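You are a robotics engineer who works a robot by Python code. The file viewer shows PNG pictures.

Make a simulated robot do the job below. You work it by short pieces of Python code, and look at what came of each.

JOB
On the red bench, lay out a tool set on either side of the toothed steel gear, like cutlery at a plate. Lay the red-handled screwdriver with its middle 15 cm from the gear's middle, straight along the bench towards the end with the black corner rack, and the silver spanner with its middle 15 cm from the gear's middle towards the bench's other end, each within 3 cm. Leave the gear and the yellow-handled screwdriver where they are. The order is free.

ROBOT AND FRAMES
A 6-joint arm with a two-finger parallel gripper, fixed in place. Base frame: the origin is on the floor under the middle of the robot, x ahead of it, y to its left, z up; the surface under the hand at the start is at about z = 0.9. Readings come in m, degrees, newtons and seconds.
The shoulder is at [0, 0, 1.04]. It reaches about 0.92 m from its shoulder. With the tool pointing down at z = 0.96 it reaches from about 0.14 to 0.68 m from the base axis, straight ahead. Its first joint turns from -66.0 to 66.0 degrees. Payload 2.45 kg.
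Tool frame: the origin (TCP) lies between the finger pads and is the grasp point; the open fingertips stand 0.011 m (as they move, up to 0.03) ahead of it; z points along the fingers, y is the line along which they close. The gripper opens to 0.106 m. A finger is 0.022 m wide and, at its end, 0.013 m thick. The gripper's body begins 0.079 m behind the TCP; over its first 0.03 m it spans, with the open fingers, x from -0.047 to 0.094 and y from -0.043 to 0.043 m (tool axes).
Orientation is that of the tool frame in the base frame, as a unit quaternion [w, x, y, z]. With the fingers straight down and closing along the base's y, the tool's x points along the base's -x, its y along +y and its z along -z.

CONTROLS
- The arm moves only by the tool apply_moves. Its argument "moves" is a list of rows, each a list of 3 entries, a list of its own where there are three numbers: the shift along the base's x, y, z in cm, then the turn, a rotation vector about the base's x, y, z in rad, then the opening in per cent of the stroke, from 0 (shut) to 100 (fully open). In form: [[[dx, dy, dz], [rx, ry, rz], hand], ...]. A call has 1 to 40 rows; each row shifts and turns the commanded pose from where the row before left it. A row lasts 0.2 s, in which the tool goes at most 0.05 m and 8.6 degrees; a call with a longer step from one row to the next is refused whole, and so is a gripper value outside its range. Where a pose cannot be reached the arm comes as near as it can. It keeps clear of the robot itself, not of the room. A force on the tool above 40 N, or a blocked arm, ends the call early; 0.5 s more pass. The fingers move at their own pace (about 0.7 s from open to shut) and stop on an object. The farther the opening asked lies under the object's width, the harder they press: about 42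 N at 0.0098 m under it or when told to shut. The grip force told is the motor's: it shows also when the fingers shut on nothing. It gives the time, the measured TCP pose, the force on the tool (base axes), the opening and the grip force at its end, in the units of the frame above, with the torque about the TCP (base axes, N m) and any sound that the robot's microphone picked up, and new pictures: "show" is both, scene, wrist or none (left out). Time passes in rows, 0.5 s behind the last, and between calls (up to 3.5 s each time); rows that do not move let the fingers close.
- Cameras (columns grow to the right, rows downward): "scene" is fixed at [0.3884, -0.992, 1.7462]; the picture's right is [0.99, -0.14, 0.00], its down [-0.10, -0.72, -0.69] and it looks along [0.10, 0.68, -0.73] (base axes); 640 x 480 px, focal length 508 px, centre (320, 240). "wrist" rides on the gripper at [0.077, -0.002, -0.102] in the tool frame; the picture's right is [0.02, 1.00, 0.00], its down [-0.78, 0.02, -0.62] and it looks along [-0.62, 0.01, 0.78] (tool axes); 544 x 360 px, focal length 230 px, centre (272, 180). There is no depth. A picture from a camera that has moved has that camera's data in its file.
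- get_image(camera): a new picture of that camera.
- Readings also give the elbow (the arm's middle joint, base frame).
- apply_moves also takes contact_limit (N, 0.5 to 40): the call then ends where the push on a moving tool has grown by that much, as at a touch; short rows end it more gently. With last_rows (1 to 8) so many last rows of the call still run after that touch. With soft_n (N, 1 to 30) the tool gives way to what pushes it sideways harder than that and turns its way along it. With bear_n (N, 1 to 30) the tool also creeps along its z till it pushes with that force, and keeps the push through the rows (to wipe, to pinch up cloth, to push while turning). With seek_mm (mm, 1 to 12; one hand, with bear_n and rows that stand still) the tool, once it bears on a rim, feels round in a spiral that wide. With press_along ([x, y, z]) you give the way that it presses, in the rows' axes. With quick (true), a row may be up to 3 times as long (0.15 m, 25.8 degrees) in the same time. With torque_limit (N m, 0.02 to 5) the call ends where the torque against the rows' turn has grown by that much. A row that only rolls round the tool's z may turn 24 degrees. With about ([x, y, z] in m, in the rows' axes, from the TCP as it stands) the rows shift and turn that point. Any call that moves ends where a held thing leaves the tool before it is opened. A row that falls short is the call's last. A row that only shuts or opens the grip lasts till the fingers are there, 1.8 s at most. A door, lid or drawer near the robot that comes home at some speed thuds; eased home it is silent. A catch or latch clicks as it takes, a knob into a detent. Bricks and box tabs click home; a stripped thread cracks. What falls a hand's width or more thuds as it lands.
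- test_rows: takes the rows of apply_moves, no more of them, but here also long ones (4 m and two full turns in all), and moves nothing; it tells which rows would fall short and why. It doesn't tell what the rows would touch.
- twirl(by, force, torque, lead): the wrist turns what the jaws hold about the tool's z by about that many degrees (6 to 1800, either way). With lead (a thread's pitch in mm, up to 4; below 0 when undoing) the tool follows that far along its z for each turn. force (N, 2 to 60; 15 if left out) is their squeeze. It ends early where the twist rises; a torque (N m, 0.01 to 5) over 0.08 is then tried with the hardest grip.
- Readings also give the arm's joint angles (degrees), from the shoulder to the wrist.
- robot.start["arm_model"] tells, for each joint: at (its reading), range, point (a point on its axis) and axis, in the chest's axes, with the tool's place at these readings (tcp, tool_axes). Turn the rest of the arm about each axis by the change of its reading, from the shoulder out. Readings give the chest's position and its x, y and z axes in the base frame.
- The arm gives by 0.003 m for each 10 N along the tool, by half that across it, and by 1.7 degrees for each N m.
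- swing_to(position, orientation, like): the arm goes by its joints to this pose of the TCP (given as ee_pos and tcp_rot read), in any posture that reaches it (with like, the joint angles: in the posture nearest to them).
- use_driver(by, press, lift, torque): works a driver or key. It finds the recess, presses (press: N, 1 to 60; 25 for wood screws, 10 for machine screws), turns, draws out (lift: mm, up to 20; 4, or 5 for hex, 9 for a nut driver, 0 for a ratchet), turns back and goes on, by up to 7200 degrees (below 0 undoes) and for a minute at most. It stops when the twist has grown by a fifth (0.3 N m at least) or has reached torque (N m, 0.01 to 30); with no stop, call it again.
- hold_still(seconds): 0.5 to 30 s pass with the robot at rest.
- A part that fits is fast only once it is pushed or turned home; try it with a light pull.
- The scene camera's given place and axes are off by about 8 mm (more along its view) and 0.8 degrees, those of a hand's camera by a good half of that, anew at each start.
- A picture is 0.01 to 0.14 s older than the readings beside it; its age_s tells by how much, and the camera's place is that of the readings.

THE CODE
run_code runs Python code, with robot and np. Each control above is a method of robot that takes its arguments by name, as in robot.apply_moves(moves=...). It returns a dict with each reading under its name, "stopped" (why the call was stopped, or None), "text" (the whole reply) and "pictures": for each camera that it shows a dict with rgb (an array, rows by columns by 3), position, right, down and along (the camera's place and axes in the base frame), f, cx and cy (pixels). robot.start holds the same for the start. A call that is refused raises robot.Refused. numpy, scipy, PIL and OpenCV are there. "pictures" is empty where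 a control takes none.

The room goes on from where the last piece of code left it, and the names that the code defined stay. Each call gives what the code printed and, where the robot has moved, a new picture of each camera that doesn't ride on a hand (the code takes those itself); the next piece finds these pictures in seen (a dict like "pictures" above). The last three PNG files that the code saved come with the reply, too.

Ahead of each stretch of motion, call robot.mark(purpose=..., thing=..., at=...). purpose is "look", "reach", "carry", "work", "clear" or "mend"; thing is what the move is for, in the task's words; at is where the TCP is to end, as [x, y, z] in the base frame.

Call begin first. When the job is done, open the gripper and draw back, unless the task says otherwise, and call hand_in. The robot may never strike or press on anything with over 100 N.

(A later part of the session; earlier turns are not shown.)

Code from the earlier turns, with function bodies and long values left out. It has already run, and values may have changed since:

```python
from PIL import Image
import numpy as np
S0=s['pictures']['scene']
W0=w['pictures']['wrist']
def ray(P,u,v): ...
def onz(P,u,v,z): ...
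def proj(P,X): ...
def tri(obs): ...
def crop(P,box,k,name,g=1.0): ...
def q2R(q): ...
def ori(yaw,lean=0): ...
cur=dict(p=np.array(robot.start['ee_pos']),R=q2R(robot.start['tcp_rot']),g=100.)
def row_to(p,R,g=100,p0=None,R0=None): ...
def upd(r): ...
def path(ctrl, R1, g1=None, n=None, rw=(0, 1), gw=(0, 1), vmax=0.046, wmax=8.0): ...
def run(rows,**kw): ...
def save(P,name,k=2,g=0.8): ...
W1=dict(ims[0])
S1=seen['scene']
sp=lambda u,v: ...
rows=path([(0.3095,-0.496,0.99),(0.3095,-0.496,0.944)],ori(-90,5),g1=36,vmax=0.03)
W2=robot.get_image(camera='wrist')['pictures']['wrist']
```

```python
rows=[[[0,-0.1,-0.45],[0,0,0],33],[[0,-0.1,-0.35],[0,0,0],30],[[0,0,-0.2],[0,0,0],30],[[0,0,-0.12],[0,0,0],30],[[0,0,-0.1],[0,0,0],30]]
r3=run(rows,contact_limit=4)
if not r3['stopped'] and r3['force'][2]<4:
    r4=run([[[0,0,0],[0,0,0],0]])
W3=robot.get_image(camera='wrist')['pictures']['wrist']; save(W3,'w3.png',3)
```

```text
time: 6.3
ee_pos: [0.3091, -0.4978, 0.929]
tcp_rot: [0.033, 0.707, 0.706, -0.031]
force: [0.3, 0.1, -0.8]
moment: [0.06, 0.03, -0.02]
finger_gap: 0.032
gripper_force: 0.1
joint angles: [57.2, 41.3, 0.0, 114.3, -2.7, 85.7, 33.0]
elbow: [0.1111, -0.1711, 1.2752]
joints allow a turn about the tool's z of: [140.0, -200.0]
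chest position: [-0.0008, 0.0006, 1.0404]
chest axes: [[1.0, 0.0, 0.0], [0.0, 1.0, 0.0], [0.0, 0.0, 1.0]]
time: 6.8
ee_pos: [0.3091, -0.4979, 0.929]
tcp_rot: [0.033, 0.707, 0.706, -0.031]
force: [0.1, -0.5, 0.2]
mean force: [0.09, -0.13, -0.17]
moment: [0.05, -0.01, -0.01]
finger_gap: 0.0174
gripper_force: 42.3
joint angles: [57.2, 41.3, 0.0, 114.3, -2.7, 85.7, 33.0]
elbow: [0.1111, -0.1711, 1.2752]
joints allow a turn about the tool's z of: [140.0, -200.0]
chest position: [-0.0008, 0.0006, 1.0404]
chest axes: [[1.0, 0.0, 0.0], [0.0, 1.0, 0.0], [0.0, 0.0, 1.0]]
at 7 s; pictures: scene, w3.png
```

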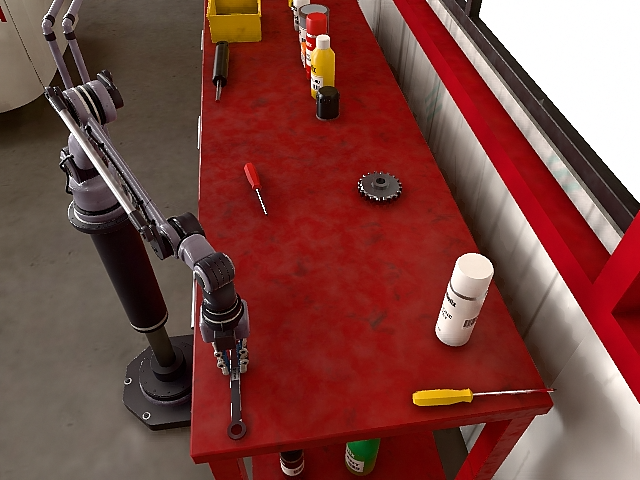

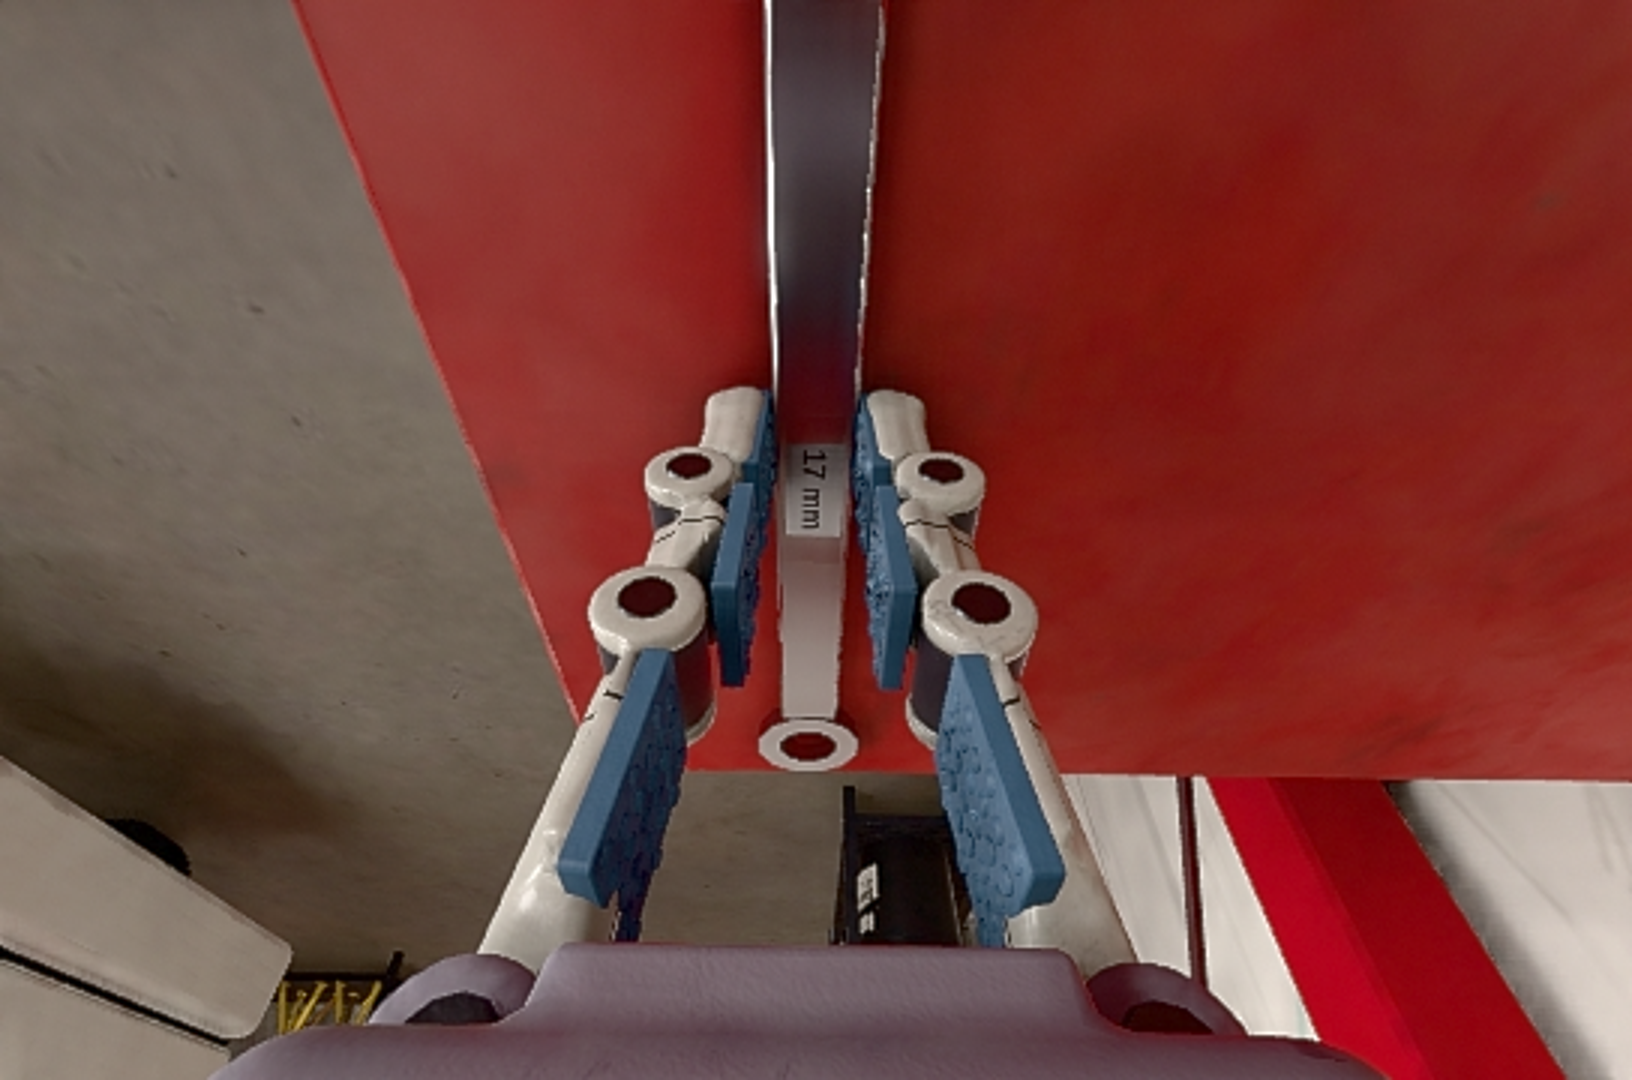

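```python
S3=seen['scene']
def avg(cam,n=6):
    ims=[robot.get_image(camera=cam)['pictures'][cam] for i in range(n)]
    P=dict(ims[0]); P['rgb']=np.mean([i['rgb'] for i in ims],0); return P
W3=avg('wrist'); S3=avg('scene')
crop(W3,(220,110,325,200),12,'a.png',0.6)
crop(S3,(205,335,265,395),16,'b.png',0.6)
grasp_cmd=cur['p'].copy(); grasp_m=cur['m'].copy(); print(grasp_cmd,grasp_m)
for p,y,l in [((0.47,-0.08,1.06),50,22),((0.5,-0.05,1.06),50,22),((0.675,0.105,0.97),0,5),((0.675,-0.195,0.96),0,5)]:
    print(p,robot.test_rows(moves=[row_to(p,ori(y,l),0)])['text'])
def camat(p,R):
    Rm=R*cur['mR'].inv(); P=dict(W3); P['position']=np.array(p)+Rm.apply(W3['position']-cur['m'])
    for k in('right','down','along'):P[k]=Rm.apply(W3[k])
    return P
for y,l in[(45,15),(50,22),(55,25)]:
    P=camat((0.47,-0.08,1.06),ori(y,l)); print(y,l,[proj(P,X).round() for X in[(0.65,2,0.9),(0.65,3,1.2),(0.65,4,1.2),(0,3,1.0)]])
```

```text
[ 0.3095 -0.498   0.9318] [ 0.3091 -0.4979  0.929 ]
(0.47, -0.08, 1.06) every row is in reach
(0.5, -0.05, 1.06) every row is in reach
(0.675, 0.105, 0.97) every row is in reach
(0.675, -0.195, 0.96) every row is in reach
45 15 [array([470., 308.]), array([512., 363.]), array([521., 361.]), array([612., 331.])]
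50 22 [array([429., 278.]), array([457., 322.]), array([464., 320.]), array([540., 297.])]
55 25 [array([399., 266.]), array([420., 306.]), array([426., 304.]), array([493., 284.])]
at 7 s; pictures: scene, a.png, b.png
```

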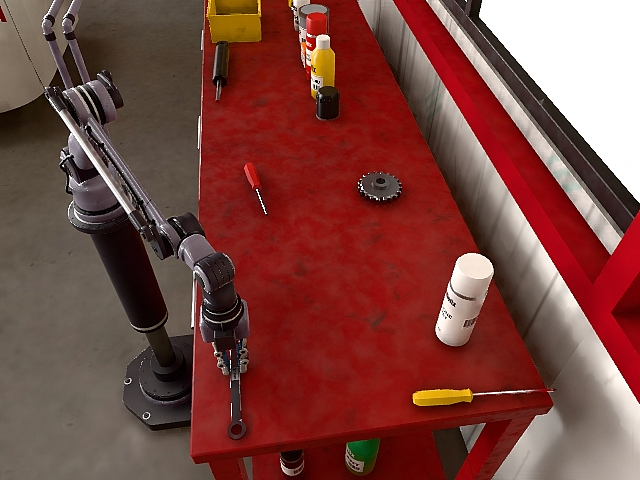

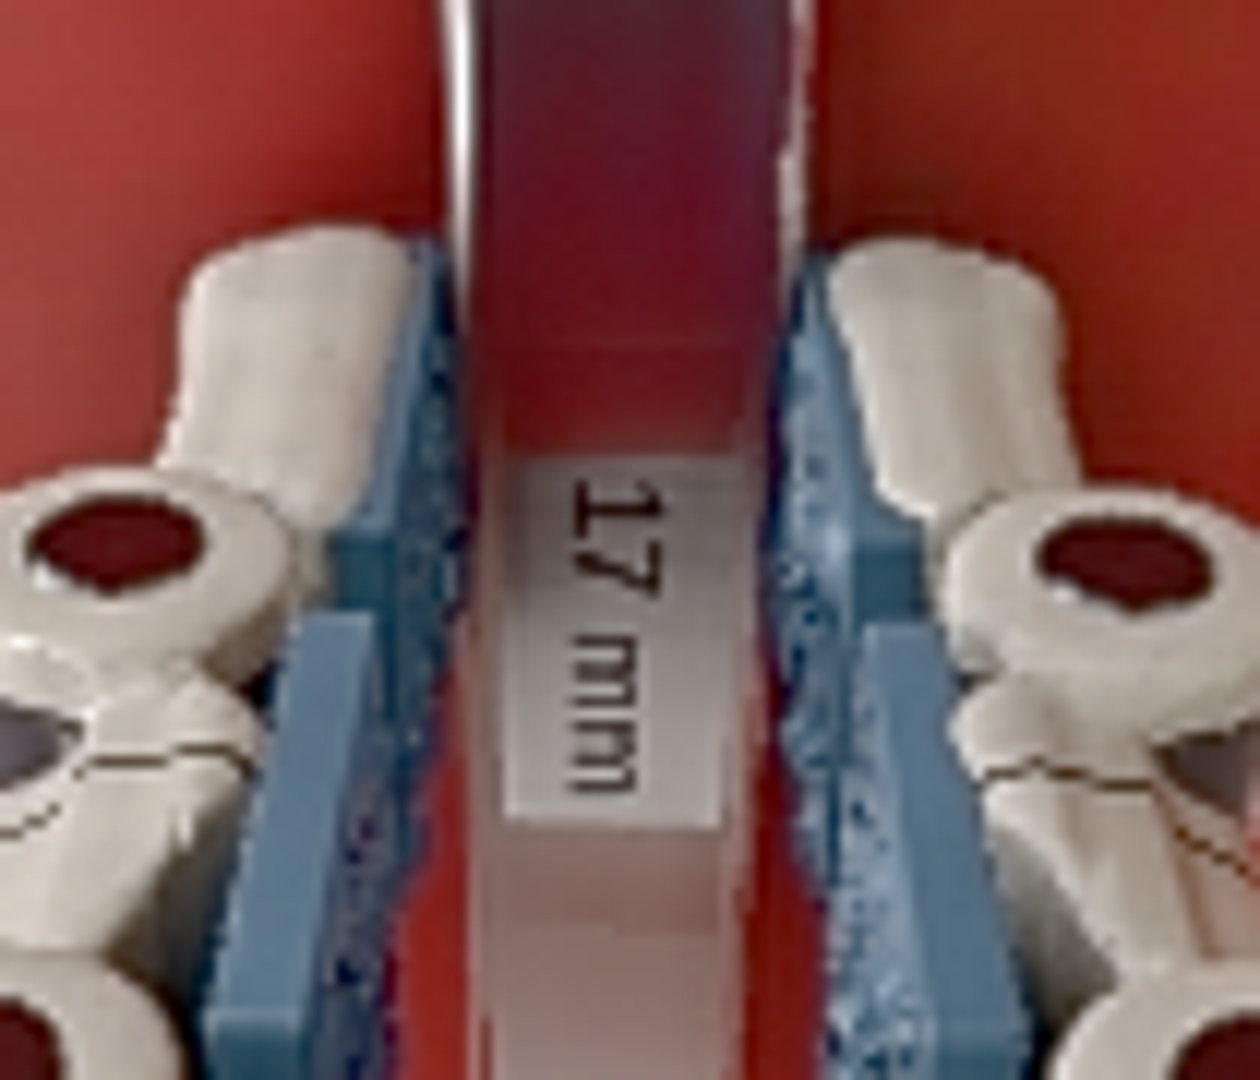

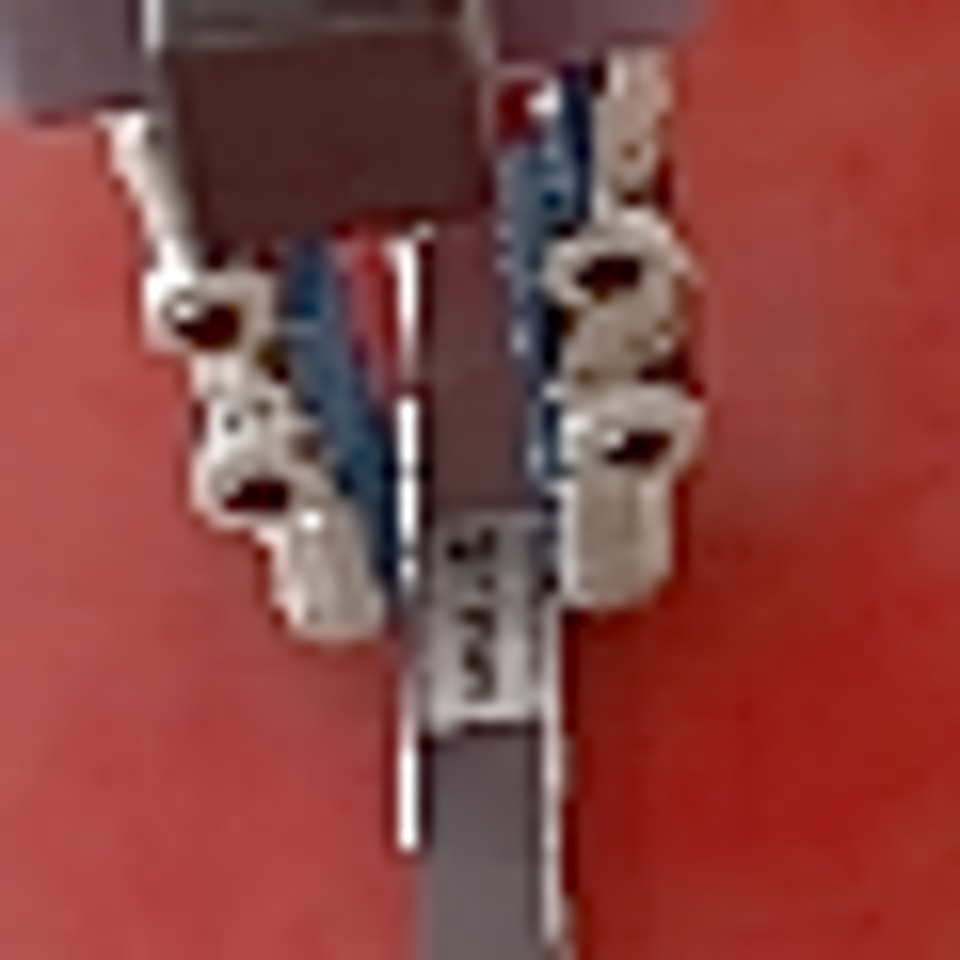

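```python
import cv2
robot.mark(purpose='carry',thing='silver spanner',at=[0.3095,-0.498,0.957])
r5=run([[[0,0,0.5],[0,0,0],0],[[0,0,1.0],[0,0,0],0],[[0,0,1.0],[0,0,0],0]])
W4=robot.get_image(camera='wrist')['pictures']['wrist']; save(W4,'w4.png',2)
def shift(A,B,box):
    a=A['rgb'][box[1]:box[3],box[0]:box[2],1].astype(np.float32); b=B['rgb'][box[1]-20:box[3]+20,box[0]-4:box[2]+4,1].astype(np.float32)
    m=cv2.matchTemplate(b,a,cv2.TM_CCOEFF_NORMED); _,mx,_,l=cv2.minMaxLoc(m); return l[0]-4,l[1]-20,mx
sh=shift(W3,W4,(255,236,284,255)); print(sh)
if not r5['stopped'] and r5['finger_gap']>0.015 and abs(sh[1])<=3:
    rows=path([(0.3095,-0.49,1.04),(0.45,-0.30,1.07),(0.49,-0.07,1.07)],ori(52,24),rw=(0.03,1))
    t=robot.test_rows(moves=rows)['text']; print(len(rows),t)
    if t.startswith('every'):
        robot.mark(purpose='carry',thing='silver spanner (sighting the bench end with the black corner rack on the way)',at=[0.49,-0.07,1.07])
        r6=run(rows); W5=avg('wrist'); save(W5,'w5.png',3)
```

```text
time: 7.8
ee_pos: [0.3091, -0.4959, 0.9564]
tcp_rot: [0.033, 0.707, 0.706, -0.031]
force: [0.6, -0.6, -2.0]
moment: [0.01, 0.01, -0.01]
finger_gap: 0.0174
gripper_force: 41.7
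joint angles: [57.1, 39.3, 0.0, 110.3, -2.7, 85.7, 33.1]
elbow: [0.1082, -0.1654, 1.2836]
joints allow a turn about the tool's z of: [140.0, -200.0]
chest position: [-0.0008, 0.0006, 1.0404]
chest axes: [[1.0, 0.0, 0.0], [0.0, 1.0, 0.0], [0.0, 0.0, 1.0]]
(0, 0, 0.9503893256187439)
24 every row is in reach
time: 13.1
ee_pos: [0.4904, -0.0702, 1.069]
tcp_rot: [0.186, -0.428, 0.879, 0.093]
force: [0.4, 0.1, -1.4]
moment: [-0.01, 0.03, 0.01]
finger_gap: 0.0174
gripper_force: 42.2
joint angles: [18.2, 14.2, 0.0, 103.5, 22.8, 82.3, -71.7]
elbow: [0.0745, -0.0243, 1.3429]
joints allow a turn about the tool's z of: [240.0, -100.0]
chest position: [-0.0008, 0.0006, 1.0404]
chest axes: [[1.0, 0.0, 0.0], [0.0, 1.0, 0.0], [0.0, 0.0, 1.0]]
at 13 s; pictures: scene, w4.png, w5.png
```

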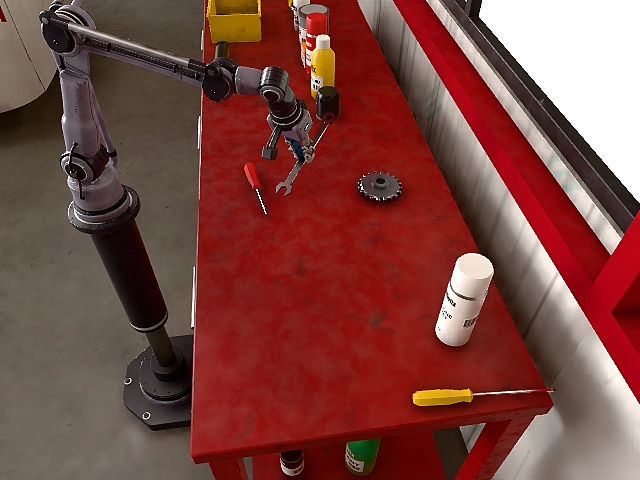

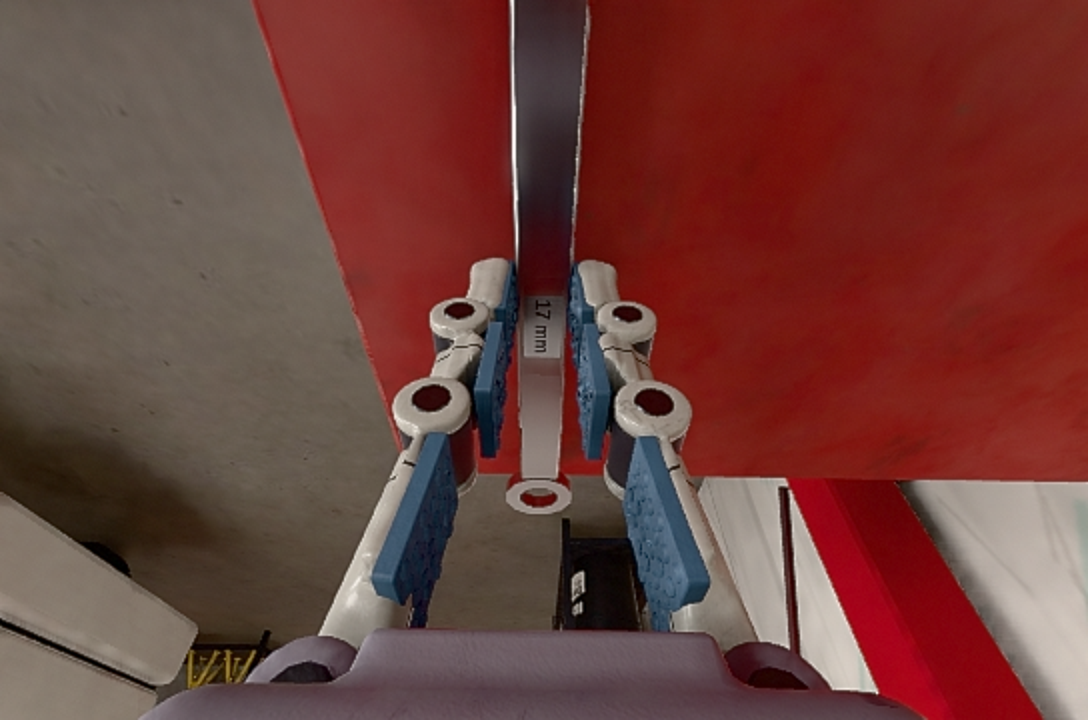

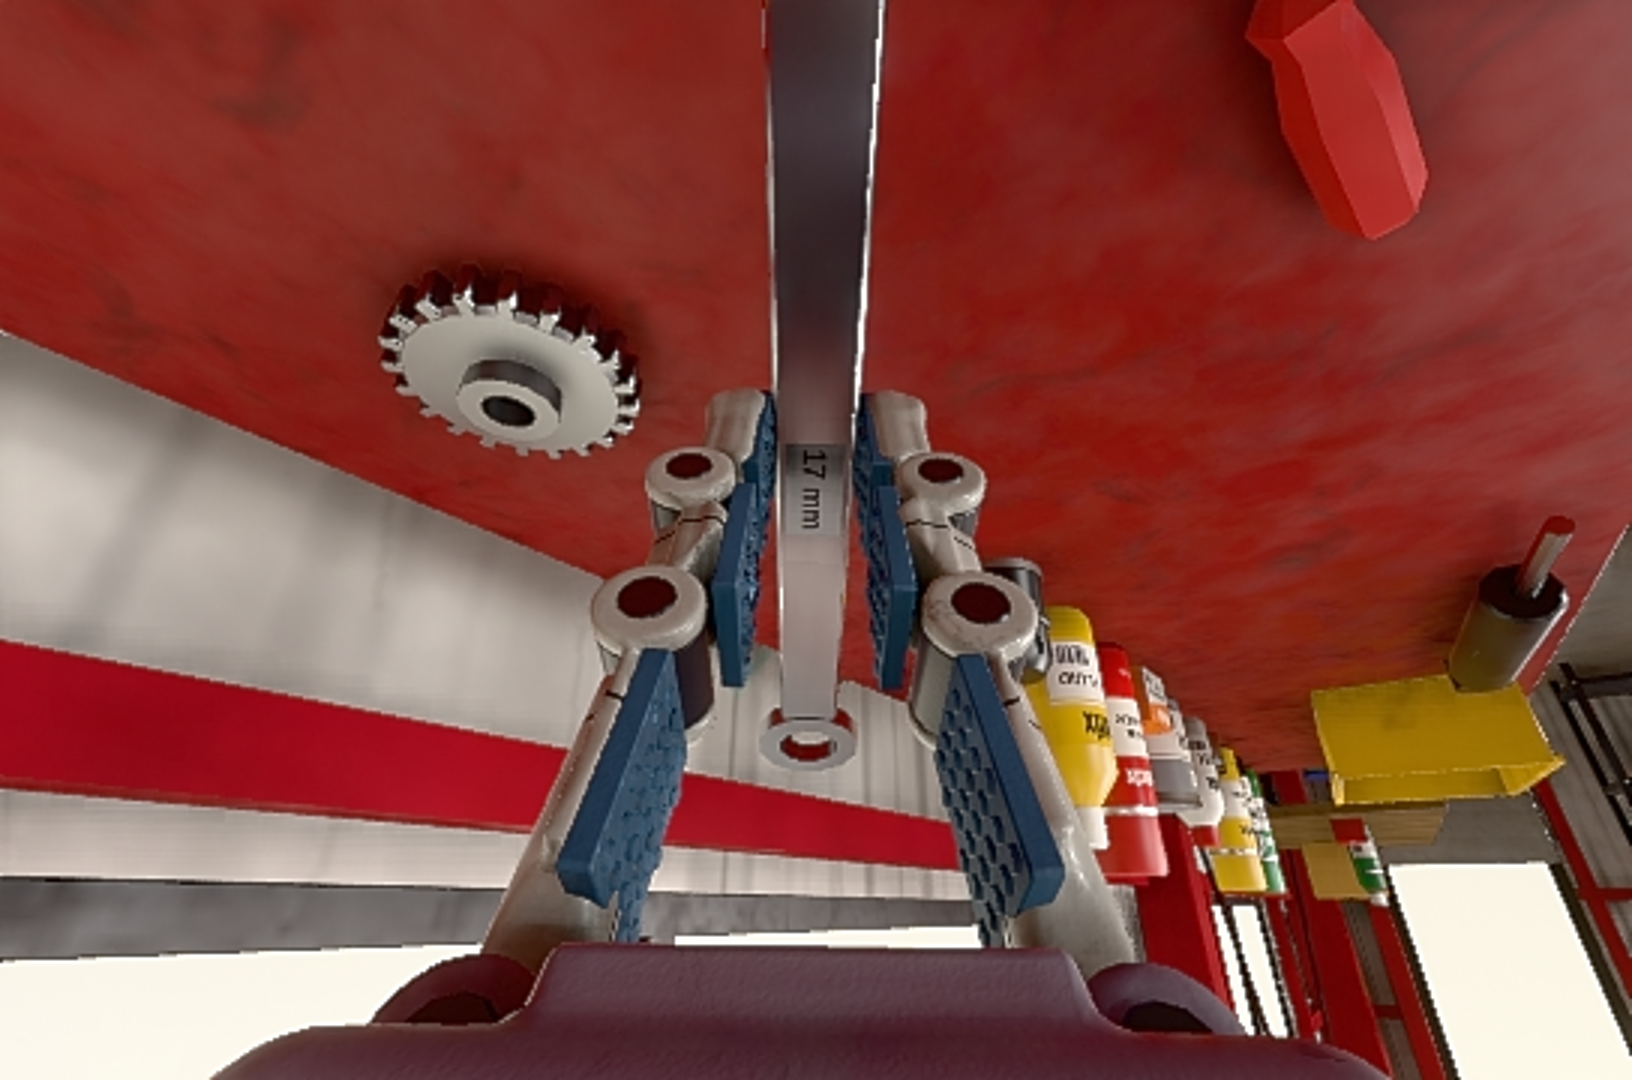

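```python
S5=seen['scene']
def rect(P,az,el,f,W,H,name,g=0.6):
    az,el=np.radians([az,el]); a=np.array([np.cos(az)*np.cos(el),np.sin(az)*np.cos(el),np.sin(el)]); r=np.array([np.sin(az),-np.cos(az),0]); d=np.cross(a,r)
    u,v=np.meshgrid(np.arange(W)-W/2,np.arange(H)-H/2); D=a+u[...,None]*r/f+v[...,None]*d/f
    z=D@P['along']; mx=P['cx']+P['f']*(D@P['right'])/z-.5; my=P['cy']+P['f']*(D@P['down'])/z-.5
    im=cv2.remap((255*(P['rgb']/255.)**g).astype(np.uint8),mx.astype(np.float32),my.astype(np.float32),cv2.INTER_CUBIC); Image.fromarray(im).save(name)
rect(W5,88,-8,1600,1400,900,'a.png'); rect(W1,-90,-28,900,1400,700,'b.png')
for n,(u,v) in dict(rackfoot=(1563,665),foot2=(1552,683),door=(1390,864),door2=(1548,862),wall=(1535,790)).items(): print(n,onz(W5,u/3,v/3,0),ray(W5,u/3,v/3))
print('gear',tri([(W5,508/3,409/3),(W0,527/2,511/2)]),tri([(W5,508/3,409/3),(W0,527/2,511/2),(S0,951/2.5+5,452/2.5-1)]))
for z in(0.925,0.93,0.935,0.94):print(z,onz(W5,508/3,409/3,z),onz(W0,527/2,511/2,z),onz(S0,951/2.5+5,452/2.5-1,z))
print('edge',onz(W5,0,332/3,0.9),onz(W5,600/3,577/3,0.9),onz(W5,850/3,681/3,0.9),onz(W0,150,562/2,0.9),onz(W0,400,570/2,0.9))
```

```text
rackfoot [-0.6092  5.0745  0.    ] [-0.1891  0.9598 -0.2073]
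foot2 [-0.6141  5.5014  0.    ] [-0.1766  0.9652 -0.1928]
door [ 0.3935 30.3408  0.    ] [-0.0009  0.9993 -0.0371]
door2 [-3.3904 31.1249  0.    ] [-0.1209  0.992  -0.0359]
wall [-1.1037 11.1186  0.    ] [-0.1334  0.9861 -0.0989]
gear (array([ 0.6944, -0.0414,  0.9295]), [array([-0.5,  1.4]), array([-0.1, -0.9])]) (array([ 0.6896, -0.043 ,  0.9308]), [array([0.2, 0.4]), array([-0.9, -1.7]), array([ 0.7, -1.3])])
0.925 [ 0.6969 -0.0402  0.925 ] [ 0.7049 -0.0413  0.925 ] [ 0.6889 -0.0411  0.925 ]
0.93 [ 0.6902 -0.0431  0.93  ] [ 0.6973 -0.0411  0.93  ] [ 0.687  -0.0469  0.93  ]
0.935 [ 0.6835 -0.046   0.935 ] [ 0.6897 -0.0409  0.935 ] [ 0.6852 -0.0527  0.935 ]
0.94 [ 0.6769 -0.049   0.94  ] [ 0.6821 -0.0408  0.94  ] [ 0.6834 -0.0584  0.94  ]
edge [ 0.8674 -0.1974  0.9   ] [0.8679 0.1401 0.9   ] [0.873  0.5044 0.9   ] [ 0.8745 -0.3619  0.9   ] [0.8807 0.3502 0.9   ]
at 13 s; pictures: a.png, b.png
```

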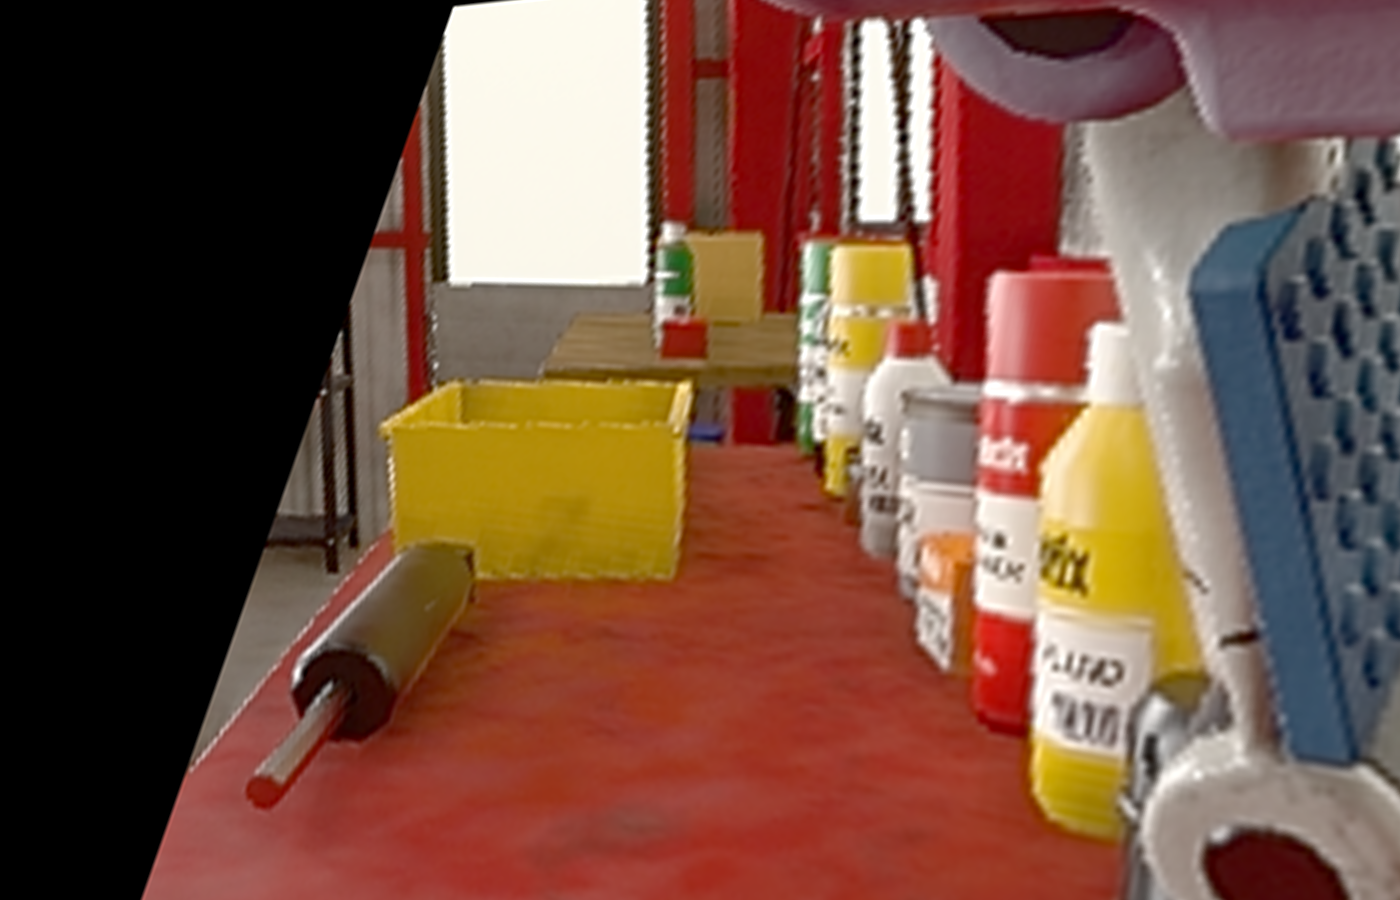

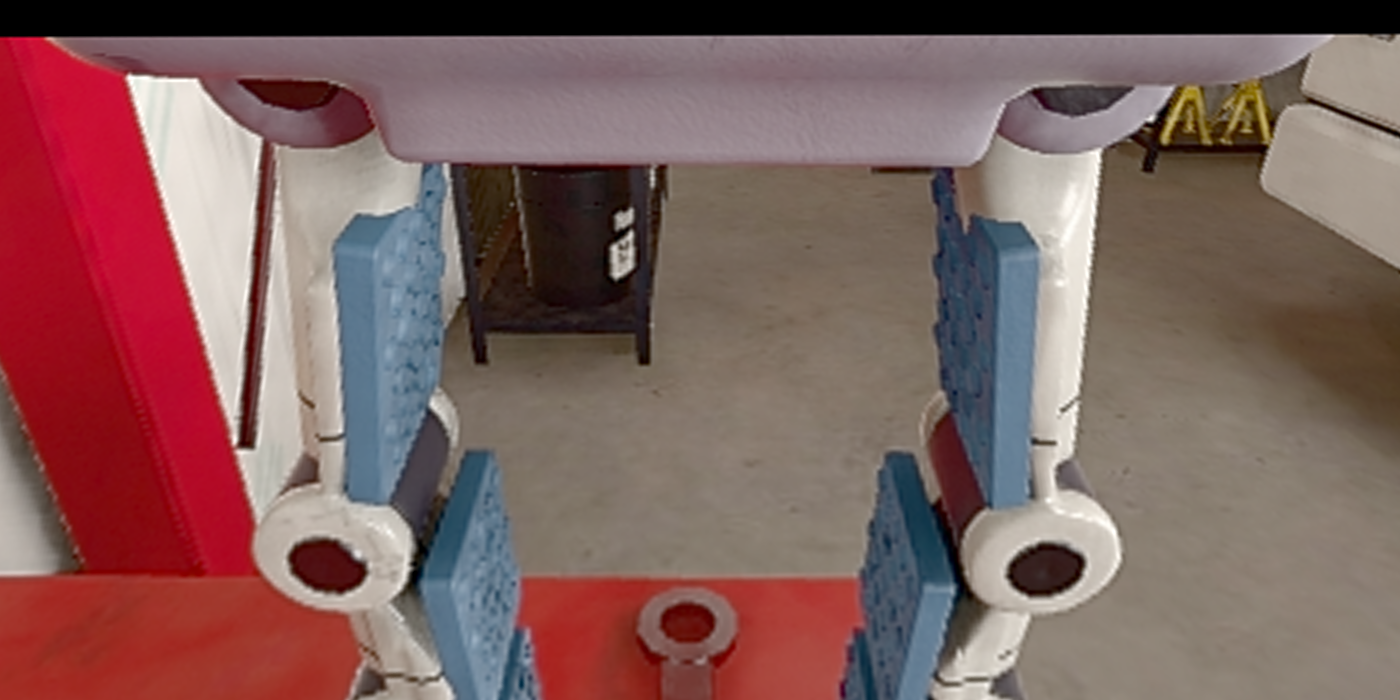

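```python
G=np.array([0.689,-0.044])
rows=path([(0.60,0.05,1.06),(0.672,0.106,1.02),(0.675,0.106,0.940)],ori(0,5),rw=(0,0.85),vmax=0.04)
t=robot.test_rows(moves=rows)['text']; print(len(rows),t)
if t.startswith('every'):
    robot.mark(purpose='carry',thing='silver spanner',at=[0.675,0.106,0.931])
    r7=run(rows)
    if not r7['stopped']:
        r8=run([[[0,0,-d],[0,0,0],0] for d in(0.35,0.25,0.15,0.1,0.08)],contact_limit=3)
    W6=avg('wrist'); save(W6,'w6.png',3); print(cur['p'],shift(W3,W6,(255,236,284,255)))
```

```text
11 every row is in reach
time: 15.8
ee_pos: [0.6746, 0.1073, 0.9398]
tcp_rot: [0.045, 0.0, 0.999, 0.001]
force: [-1.2, -0.2, -1.0]
moment: [-0.04, 0.01, 0.02]
finger_gap: 0.0174
gripper_force: 41.8
joint angles: [-9.2, 62.1, 0.0, 94.3, -0.7, 84.9, 9.3]
elbow: [0.2729, 0.044, 1.1839]
joints allow a turn about the tool's z of: [160.0, -180.0]
chest position: [-0.0008, 0.0006, 1.0404]
chest axes: [[1.0, 0.0, 0.0], [0.0, 1.0, 0.0], [0.0, 0.0, 1.0]]
time: 16.9
ee_pos: [0.6742, 0.1069, 0.931]
tcp_rot: [0.045, 0.0, 0.999, 0.001]
force: [0.1, -0.7, -0.6]
moment: [-0.03, -0.14, -0.01]
finger_gap: 0.0174
gripper_force: 42.0
joint angles: [-9.2, 62.3, 0.0, 95.8, -0.8, 84.9, 9.3]
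elbow: [0.2734, 0.0462, 1.1861]
joints allow a turn about the tool's z of: [160.0, -180.0]
chest position: [-0.0008, 0.0006, 1.0404]
chest axes: [[1.0, 0.0, 0.0], [0.0, 1.0, 0.0], [0.0, 0.0, 1.0]]
[0.675  0.106  0.9307] (0, 0, 0.7863249778747559)
at 17 s; pictures: scene, w6.png
```

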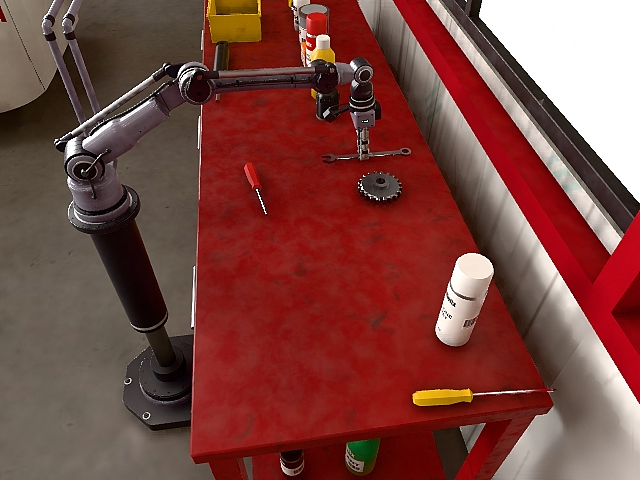

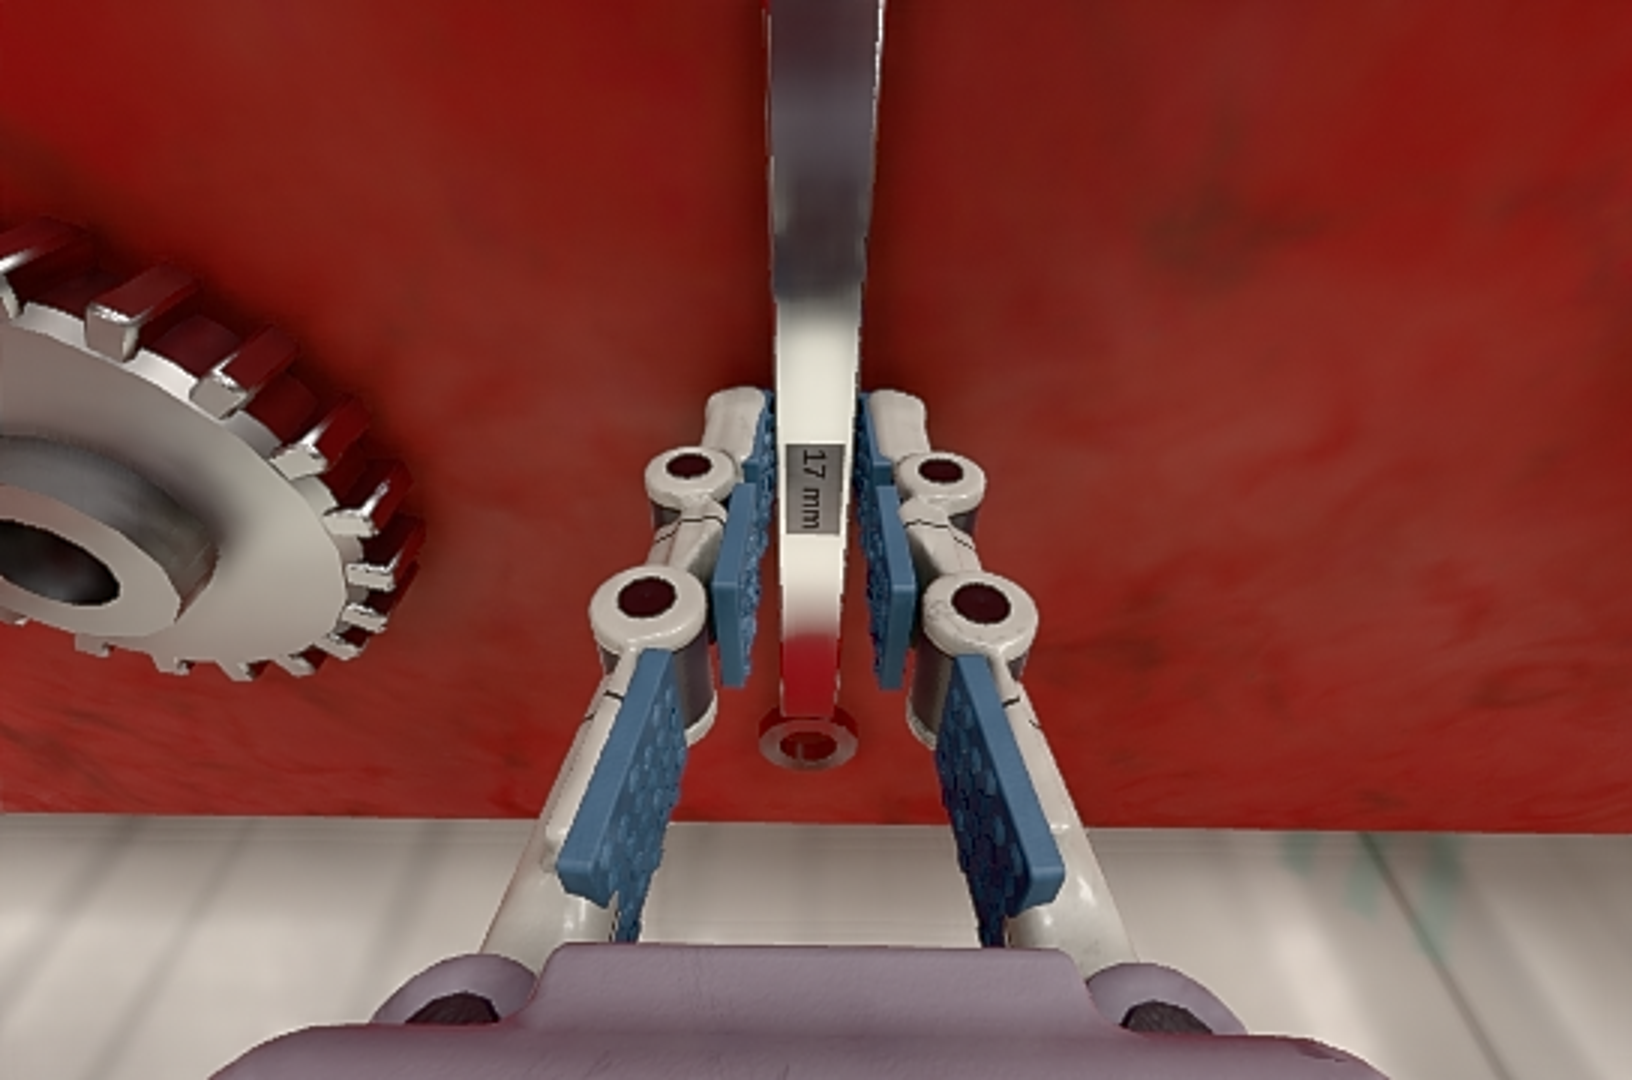

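```python
S6=seen['scene']
print('gear',onz(W6,45/3,562/3,0.93),tri([(W6,45/3,562/3),(W5,508/3,409/3),(W0,527/2,511/2)]))
print('label',onz(W6,814/3,443/3,0.907),onz(W6,812/3,535/3,0.907))
for n,(u,v),z in [('tip',(435,261),0.908),('neck',(576,240),0.913),('butt',(723,218),0.914),('fat',(660,226),0.914)]: print(n,onz(W0,u/2,v/2,z))
for n,(u,v),z in [('tip',(669,541),0.908),('neck',(644,472),0.913),('butt',(620,413),0.914)]: print('S',n,onz(S0,u/2.5+5,v/2.5-1,z))
print('W5',onz(W5,1378/3,190/3,0.914),onz(W5,1342/3,112/3,0.914),onz(W5,1290/3,15/3,0.914))
print('width',np.linalg.norm(onz(W0,657/2,205/2,0.914)-onz(W0,662/2,246/2,0.914)))
```

```text
gear [ 0.6909 -0.0457  0.93  ] (array([ 0.6895, -0.0424,  0.9324]), [array([0.7, 1.4]), array([0.4, 1.5]), array([-0.6, -1.1])])
label [0.6756 0.1056 0.907 ] [0.702  0.1056 0.907 ]
tip [ 0.402  -0.1117  0.908 ]
neck [ 0.3805 -0.0055  0.913 ]
butt [0.3614 0.0969 0.914 ]
fat [0.3682 0.0536 0.914 ]
S tip [ 0.3993 -0.112   0.908 ]
S neck [ 0.3822 -0.0143  0.913 ]
S butt [0.3632 0.0825 0.914 ]
W5 [0.3617 0.0775 0.914 ] [0.3699 0.0384 0.914 ] [ 0.3797 -0.0019  0.914 ]
width 0.03142607194195555
at 17 s; pictures: none, as the robot has not moved
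```

```python
robot.mark(purpose='clear',thing='silver spanner',at=[0.674,0.106,0.955])
r9=run([[[0,0,0],[0,0,0],36],[[0,0,0.8],[0,0,0],38],[[-0.1,0,1.6],[0,0,0],40]])
rows=path([(0.66,0.105,1.03),(0.40,0.047,1.05),(0.371,0.040,0.985)],ori(-79,0),g1=56,rw=(0.0,0.97))
t=robot.test_rows(moves=rows)['text']; print(len(rows),t)
if t.startswith('every') and not r9['stopped']:
    robot.mark(purpose='reach',thing='red-handled screwdriver',at=[0.371,0.040,0.934])
    r10=run(rows); W7=avg('wrist'); save(W7,'w7.png',3)
```

```text
time: 18.3
ee_pos: [0.6724, 0.1069, 0.9541]
tcp_rot: [0.045, 0.0, 0.999, 0.001]
force: [0.3, 0.3, 0.1]
moment: [0.0, 0.03, 0.02]
finger_gap: 0.0427
gripper_force: 0.1
joint angles: [-9.3, 61.1, 0.0, 92.2, -0.8, 85.0, 9.3]
elbow: [0.2715, 0.044, 1.1911]
joints allow a turn about the tool's z of: [160.0, -180.0]
chest position: [-0.0008, 0.0006, 1.0404]
chest axes: [[1.0, 0.0, 0.0], [0.0, 1.0, 0.0], [0.0, 0.0, 1.0]]
13 every row is in reach
time: 21.4
ee_pos: [0.37, 0.0408, 0.9854]
tcp_rot: [0.002, 0.636, 0.771, 0.003]
force: [-0.1, -0.1, -0.2]
moment: [-0.03, -0.01, 0.03]
finger_gap: 0.0574
gripper_force: 0.0
joint angles: [-6.2, 3.7, 0.0, 119.3, 0.0, 89.7, 85.2]
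elbow: [0.0189, 0.0017, 1.3503]
joints allow a turn about the tool's z of: [80.0, -250.0]
chest position: [-0.0008, 0.0006, 1.0404]
chest axes: [[1.0, 0.0, 0.0], [0.0, 1.0, 0.0], [0.0, 0.0, 1.0]]
at 21 s; pictures: scene, w7.png
```

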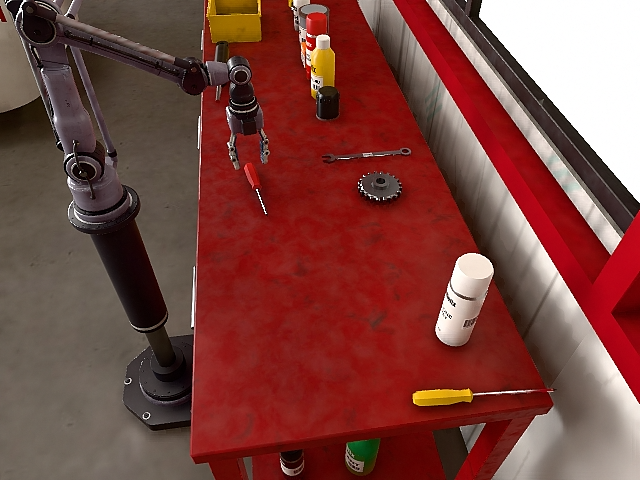

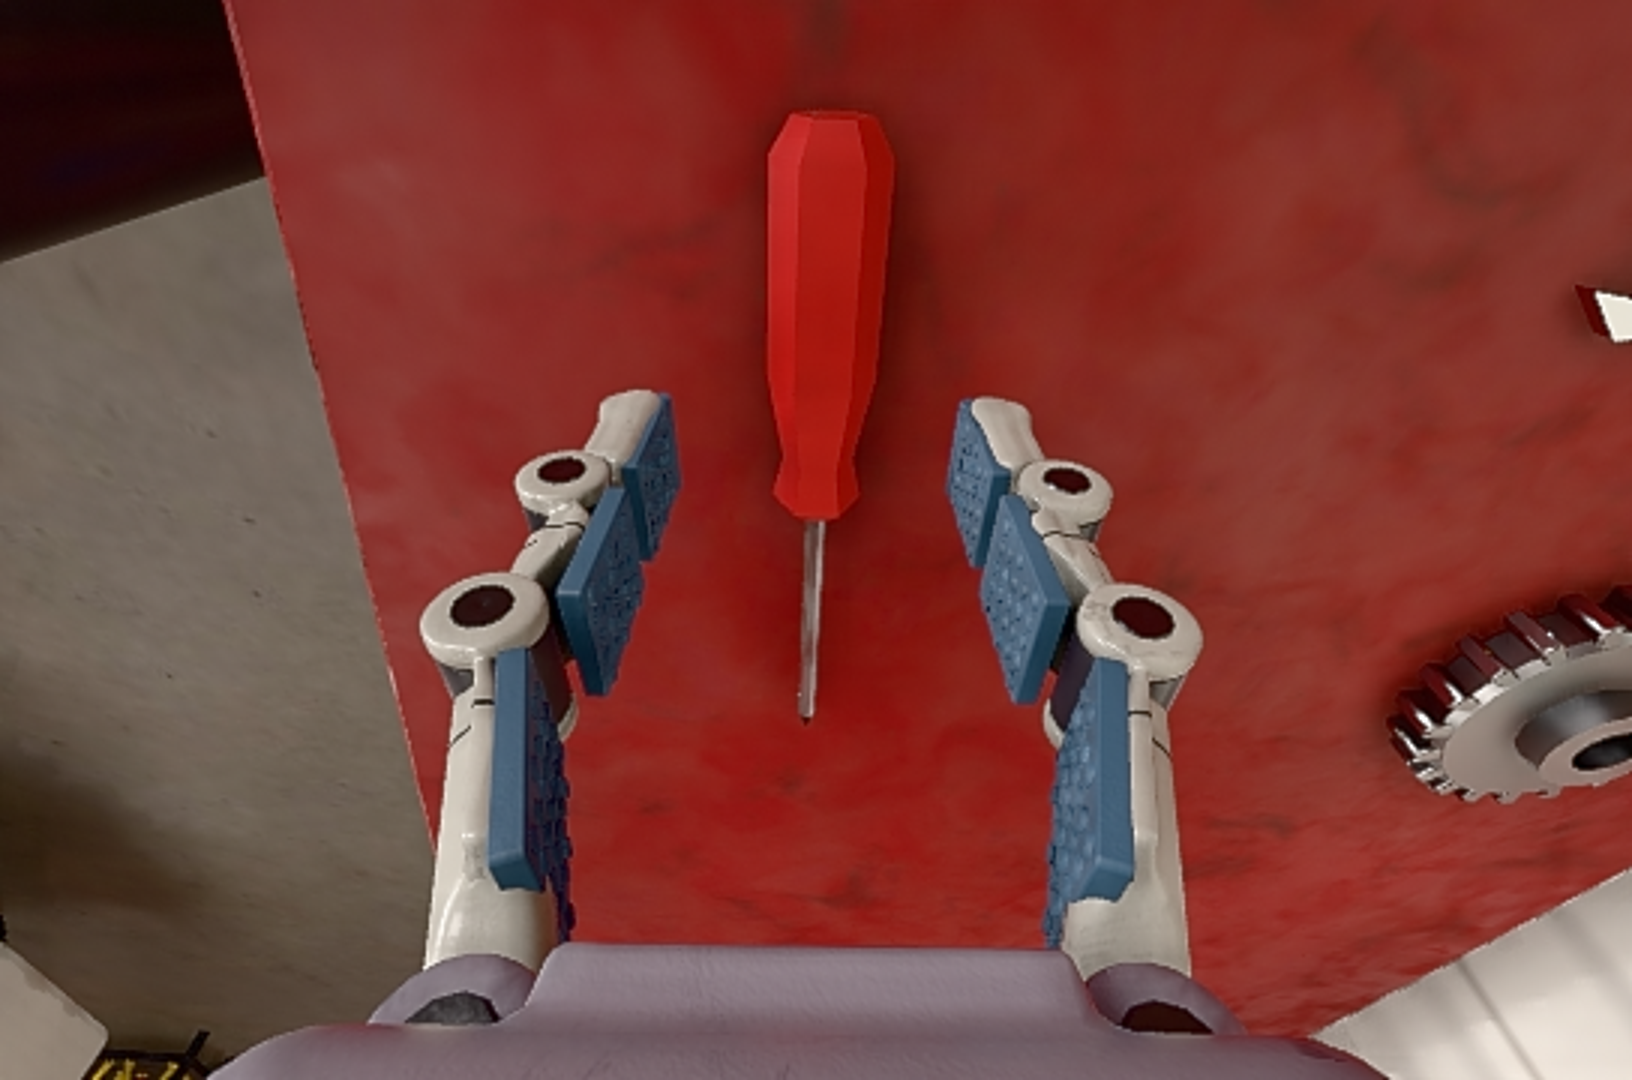

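```python
tip=onz(W7,806/3,725/3,0.914); butt=onz(W7,834/3,111/3,0.916); f0=onz(W7,831.5/3,156/3,0.914); f1=onz(W7,823/3,368/3,0.914)
print(tip,butt,f0,f1); d=tip-butt; print(np.degrees(np.arctan2(d[1],d[0])),np.linalg.norm(d))
mid=(tip+butt)/2; gp=f1+(f0-f1)/np.linalg.norm(f0-f1)*0.012; gp[0]-=0.0005; print('mid',mid,'grasp',gp)
assert np.linalg.norm(gp[:2]-cur['p'][:2])<0.012
robot.mark(purpose='reach',thing='red-handled screwdriver',at=[float(gp[0]),float(gp[1]),0.934])
rows=path([(gp[0],gp[1],0.96),(gp[0],gp[1],0.934)],ori(-79,0),g1=46,vmax=0.02)
r11=run(rows+[[[0,0,0],[0,0,0],15]])
W8=avg('wrist'); save(W8,'w8.png',2)
```

```text
[ 0.4005 -0.114   0.914 ] [0.3626 0.0976 0.916 ] [0.3641 0.0889 0.914 ] [0.3733 0.0393 0.914 ]
-79.843407642309 0.2149268939751713
mid [ 0.3815 -0.0082  0.915 ] grasp [0.3706 0.0511 0.914 ]
time: 23.1
ee_pos: [0.3702, 0.0512, 0.9328]
tcp_rot: [0.001, 0.636, 0.772, 0.002]
force: [0.9, 0.7, 0.9]
moment: [0.04, 0.01, -0.04]
finger_gap: 0.0283
gripper_force: 41.9
joint angles: [-7.9, 10.1, 0.0, 130.8, 0.0, 89.8, 86.9]
elbow: [0.0517, 0.0059, 1.3496]
joints allow a turn about the tool's z of: [80.0, -260.0]
chest position: [-0.0008, 0.0006, 1.0404]
chest axes: [[1.0, 0.0, 0.0], [0.0, 1.0, 0.0], [0.0, 0.0, 1.0]]
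at 23 s; pictures: scene, w8.png
```

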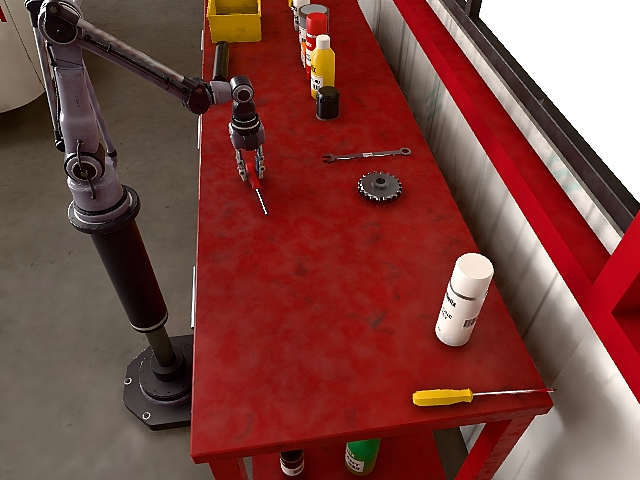

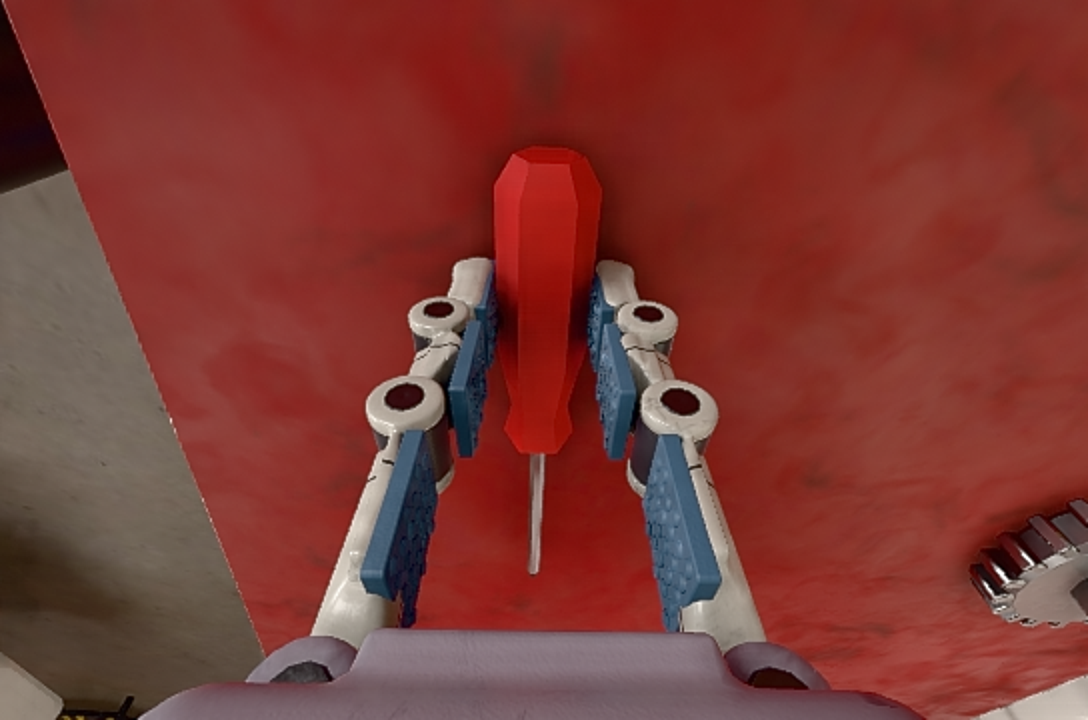

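```python
rows=path([(0.372,0.049,1.04),(0.63,-0.194,1.05),(0.633,-0.194,0.941)],ori(0.6,0),rw=(0.06,0.92))
t=robot.test_rows(moves=rows)['text']; print(len(rows),t)
if t.startswith('every'):
    robot.mark(purpose='carry',thing='red-handled screwdriver',at=[0.633,-0.194,0.933])
    r12=run(rows)
    if not r12['stopped']:
        r13=run([[[0,0,-d],[0,0,0],15] for d in(0.35,0.25,0.15,0.08)],contact_limit=3)
    W9=avg('wrist'); save(W9,'w9.png',3)
```

```text
15 every row is in reach
time: 26.6
ee_pos: [0.6335, -0.1929, 0.9402]
tcp_rot: [0.001, -0.005, 1.0, 0.0]
force: [-0.1, -0.3, -1.5]
moment: [0.02, 0.0, 0.0]
finger_gap: 0.0283
gripper_force: 41.5
joint angles: [17.1, 61.6, 0.0, 94.5, 0.2, 89.9, -17.6]
elbow: [0.2639, -0.0805, 1.1875]
joints allow a turn about the tool's z of: [190.0, -150.0]
chest position: [-0.0008, 0.0006, 1.0404]
chest axes: [[1.0, 0.0, 0.0], [0.0, 1.0, 0.0], [0.0, 0.0, 1.0]]
time: 28.1
ee_pos: [0.6316, -0.1932, 0.9332]
tcp_rot: [0.001, -0.004, 1.0, 0.001]
force: [0.9, -1.2, 0.0]
moment: [0.02, 0.04, 0.01]
finger_gap: 0.0283
gripper_force: 42.4
joint angles: [17.1, 61.5, 0.0, 95.9, 0.2, 90.0, -17.6]
elbow: [0.2639, -0.0822, 1.1911]
joints allow a turn about the tool's z of: [190.0, -150.0]
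chest position: [-0.0008, 0.0006, 1.0404]
chest axes: [[1.0, 0.0, 0.0], [0.0, 1.0, 0.0], [0.0, 0.0, 1.0]]
stopped in row 4: the force on the tool changed by as much as was asked; the commanded pose now lies on the row's line, as far along as the tool got
at 28 s; pictures: scene, w9.png
```

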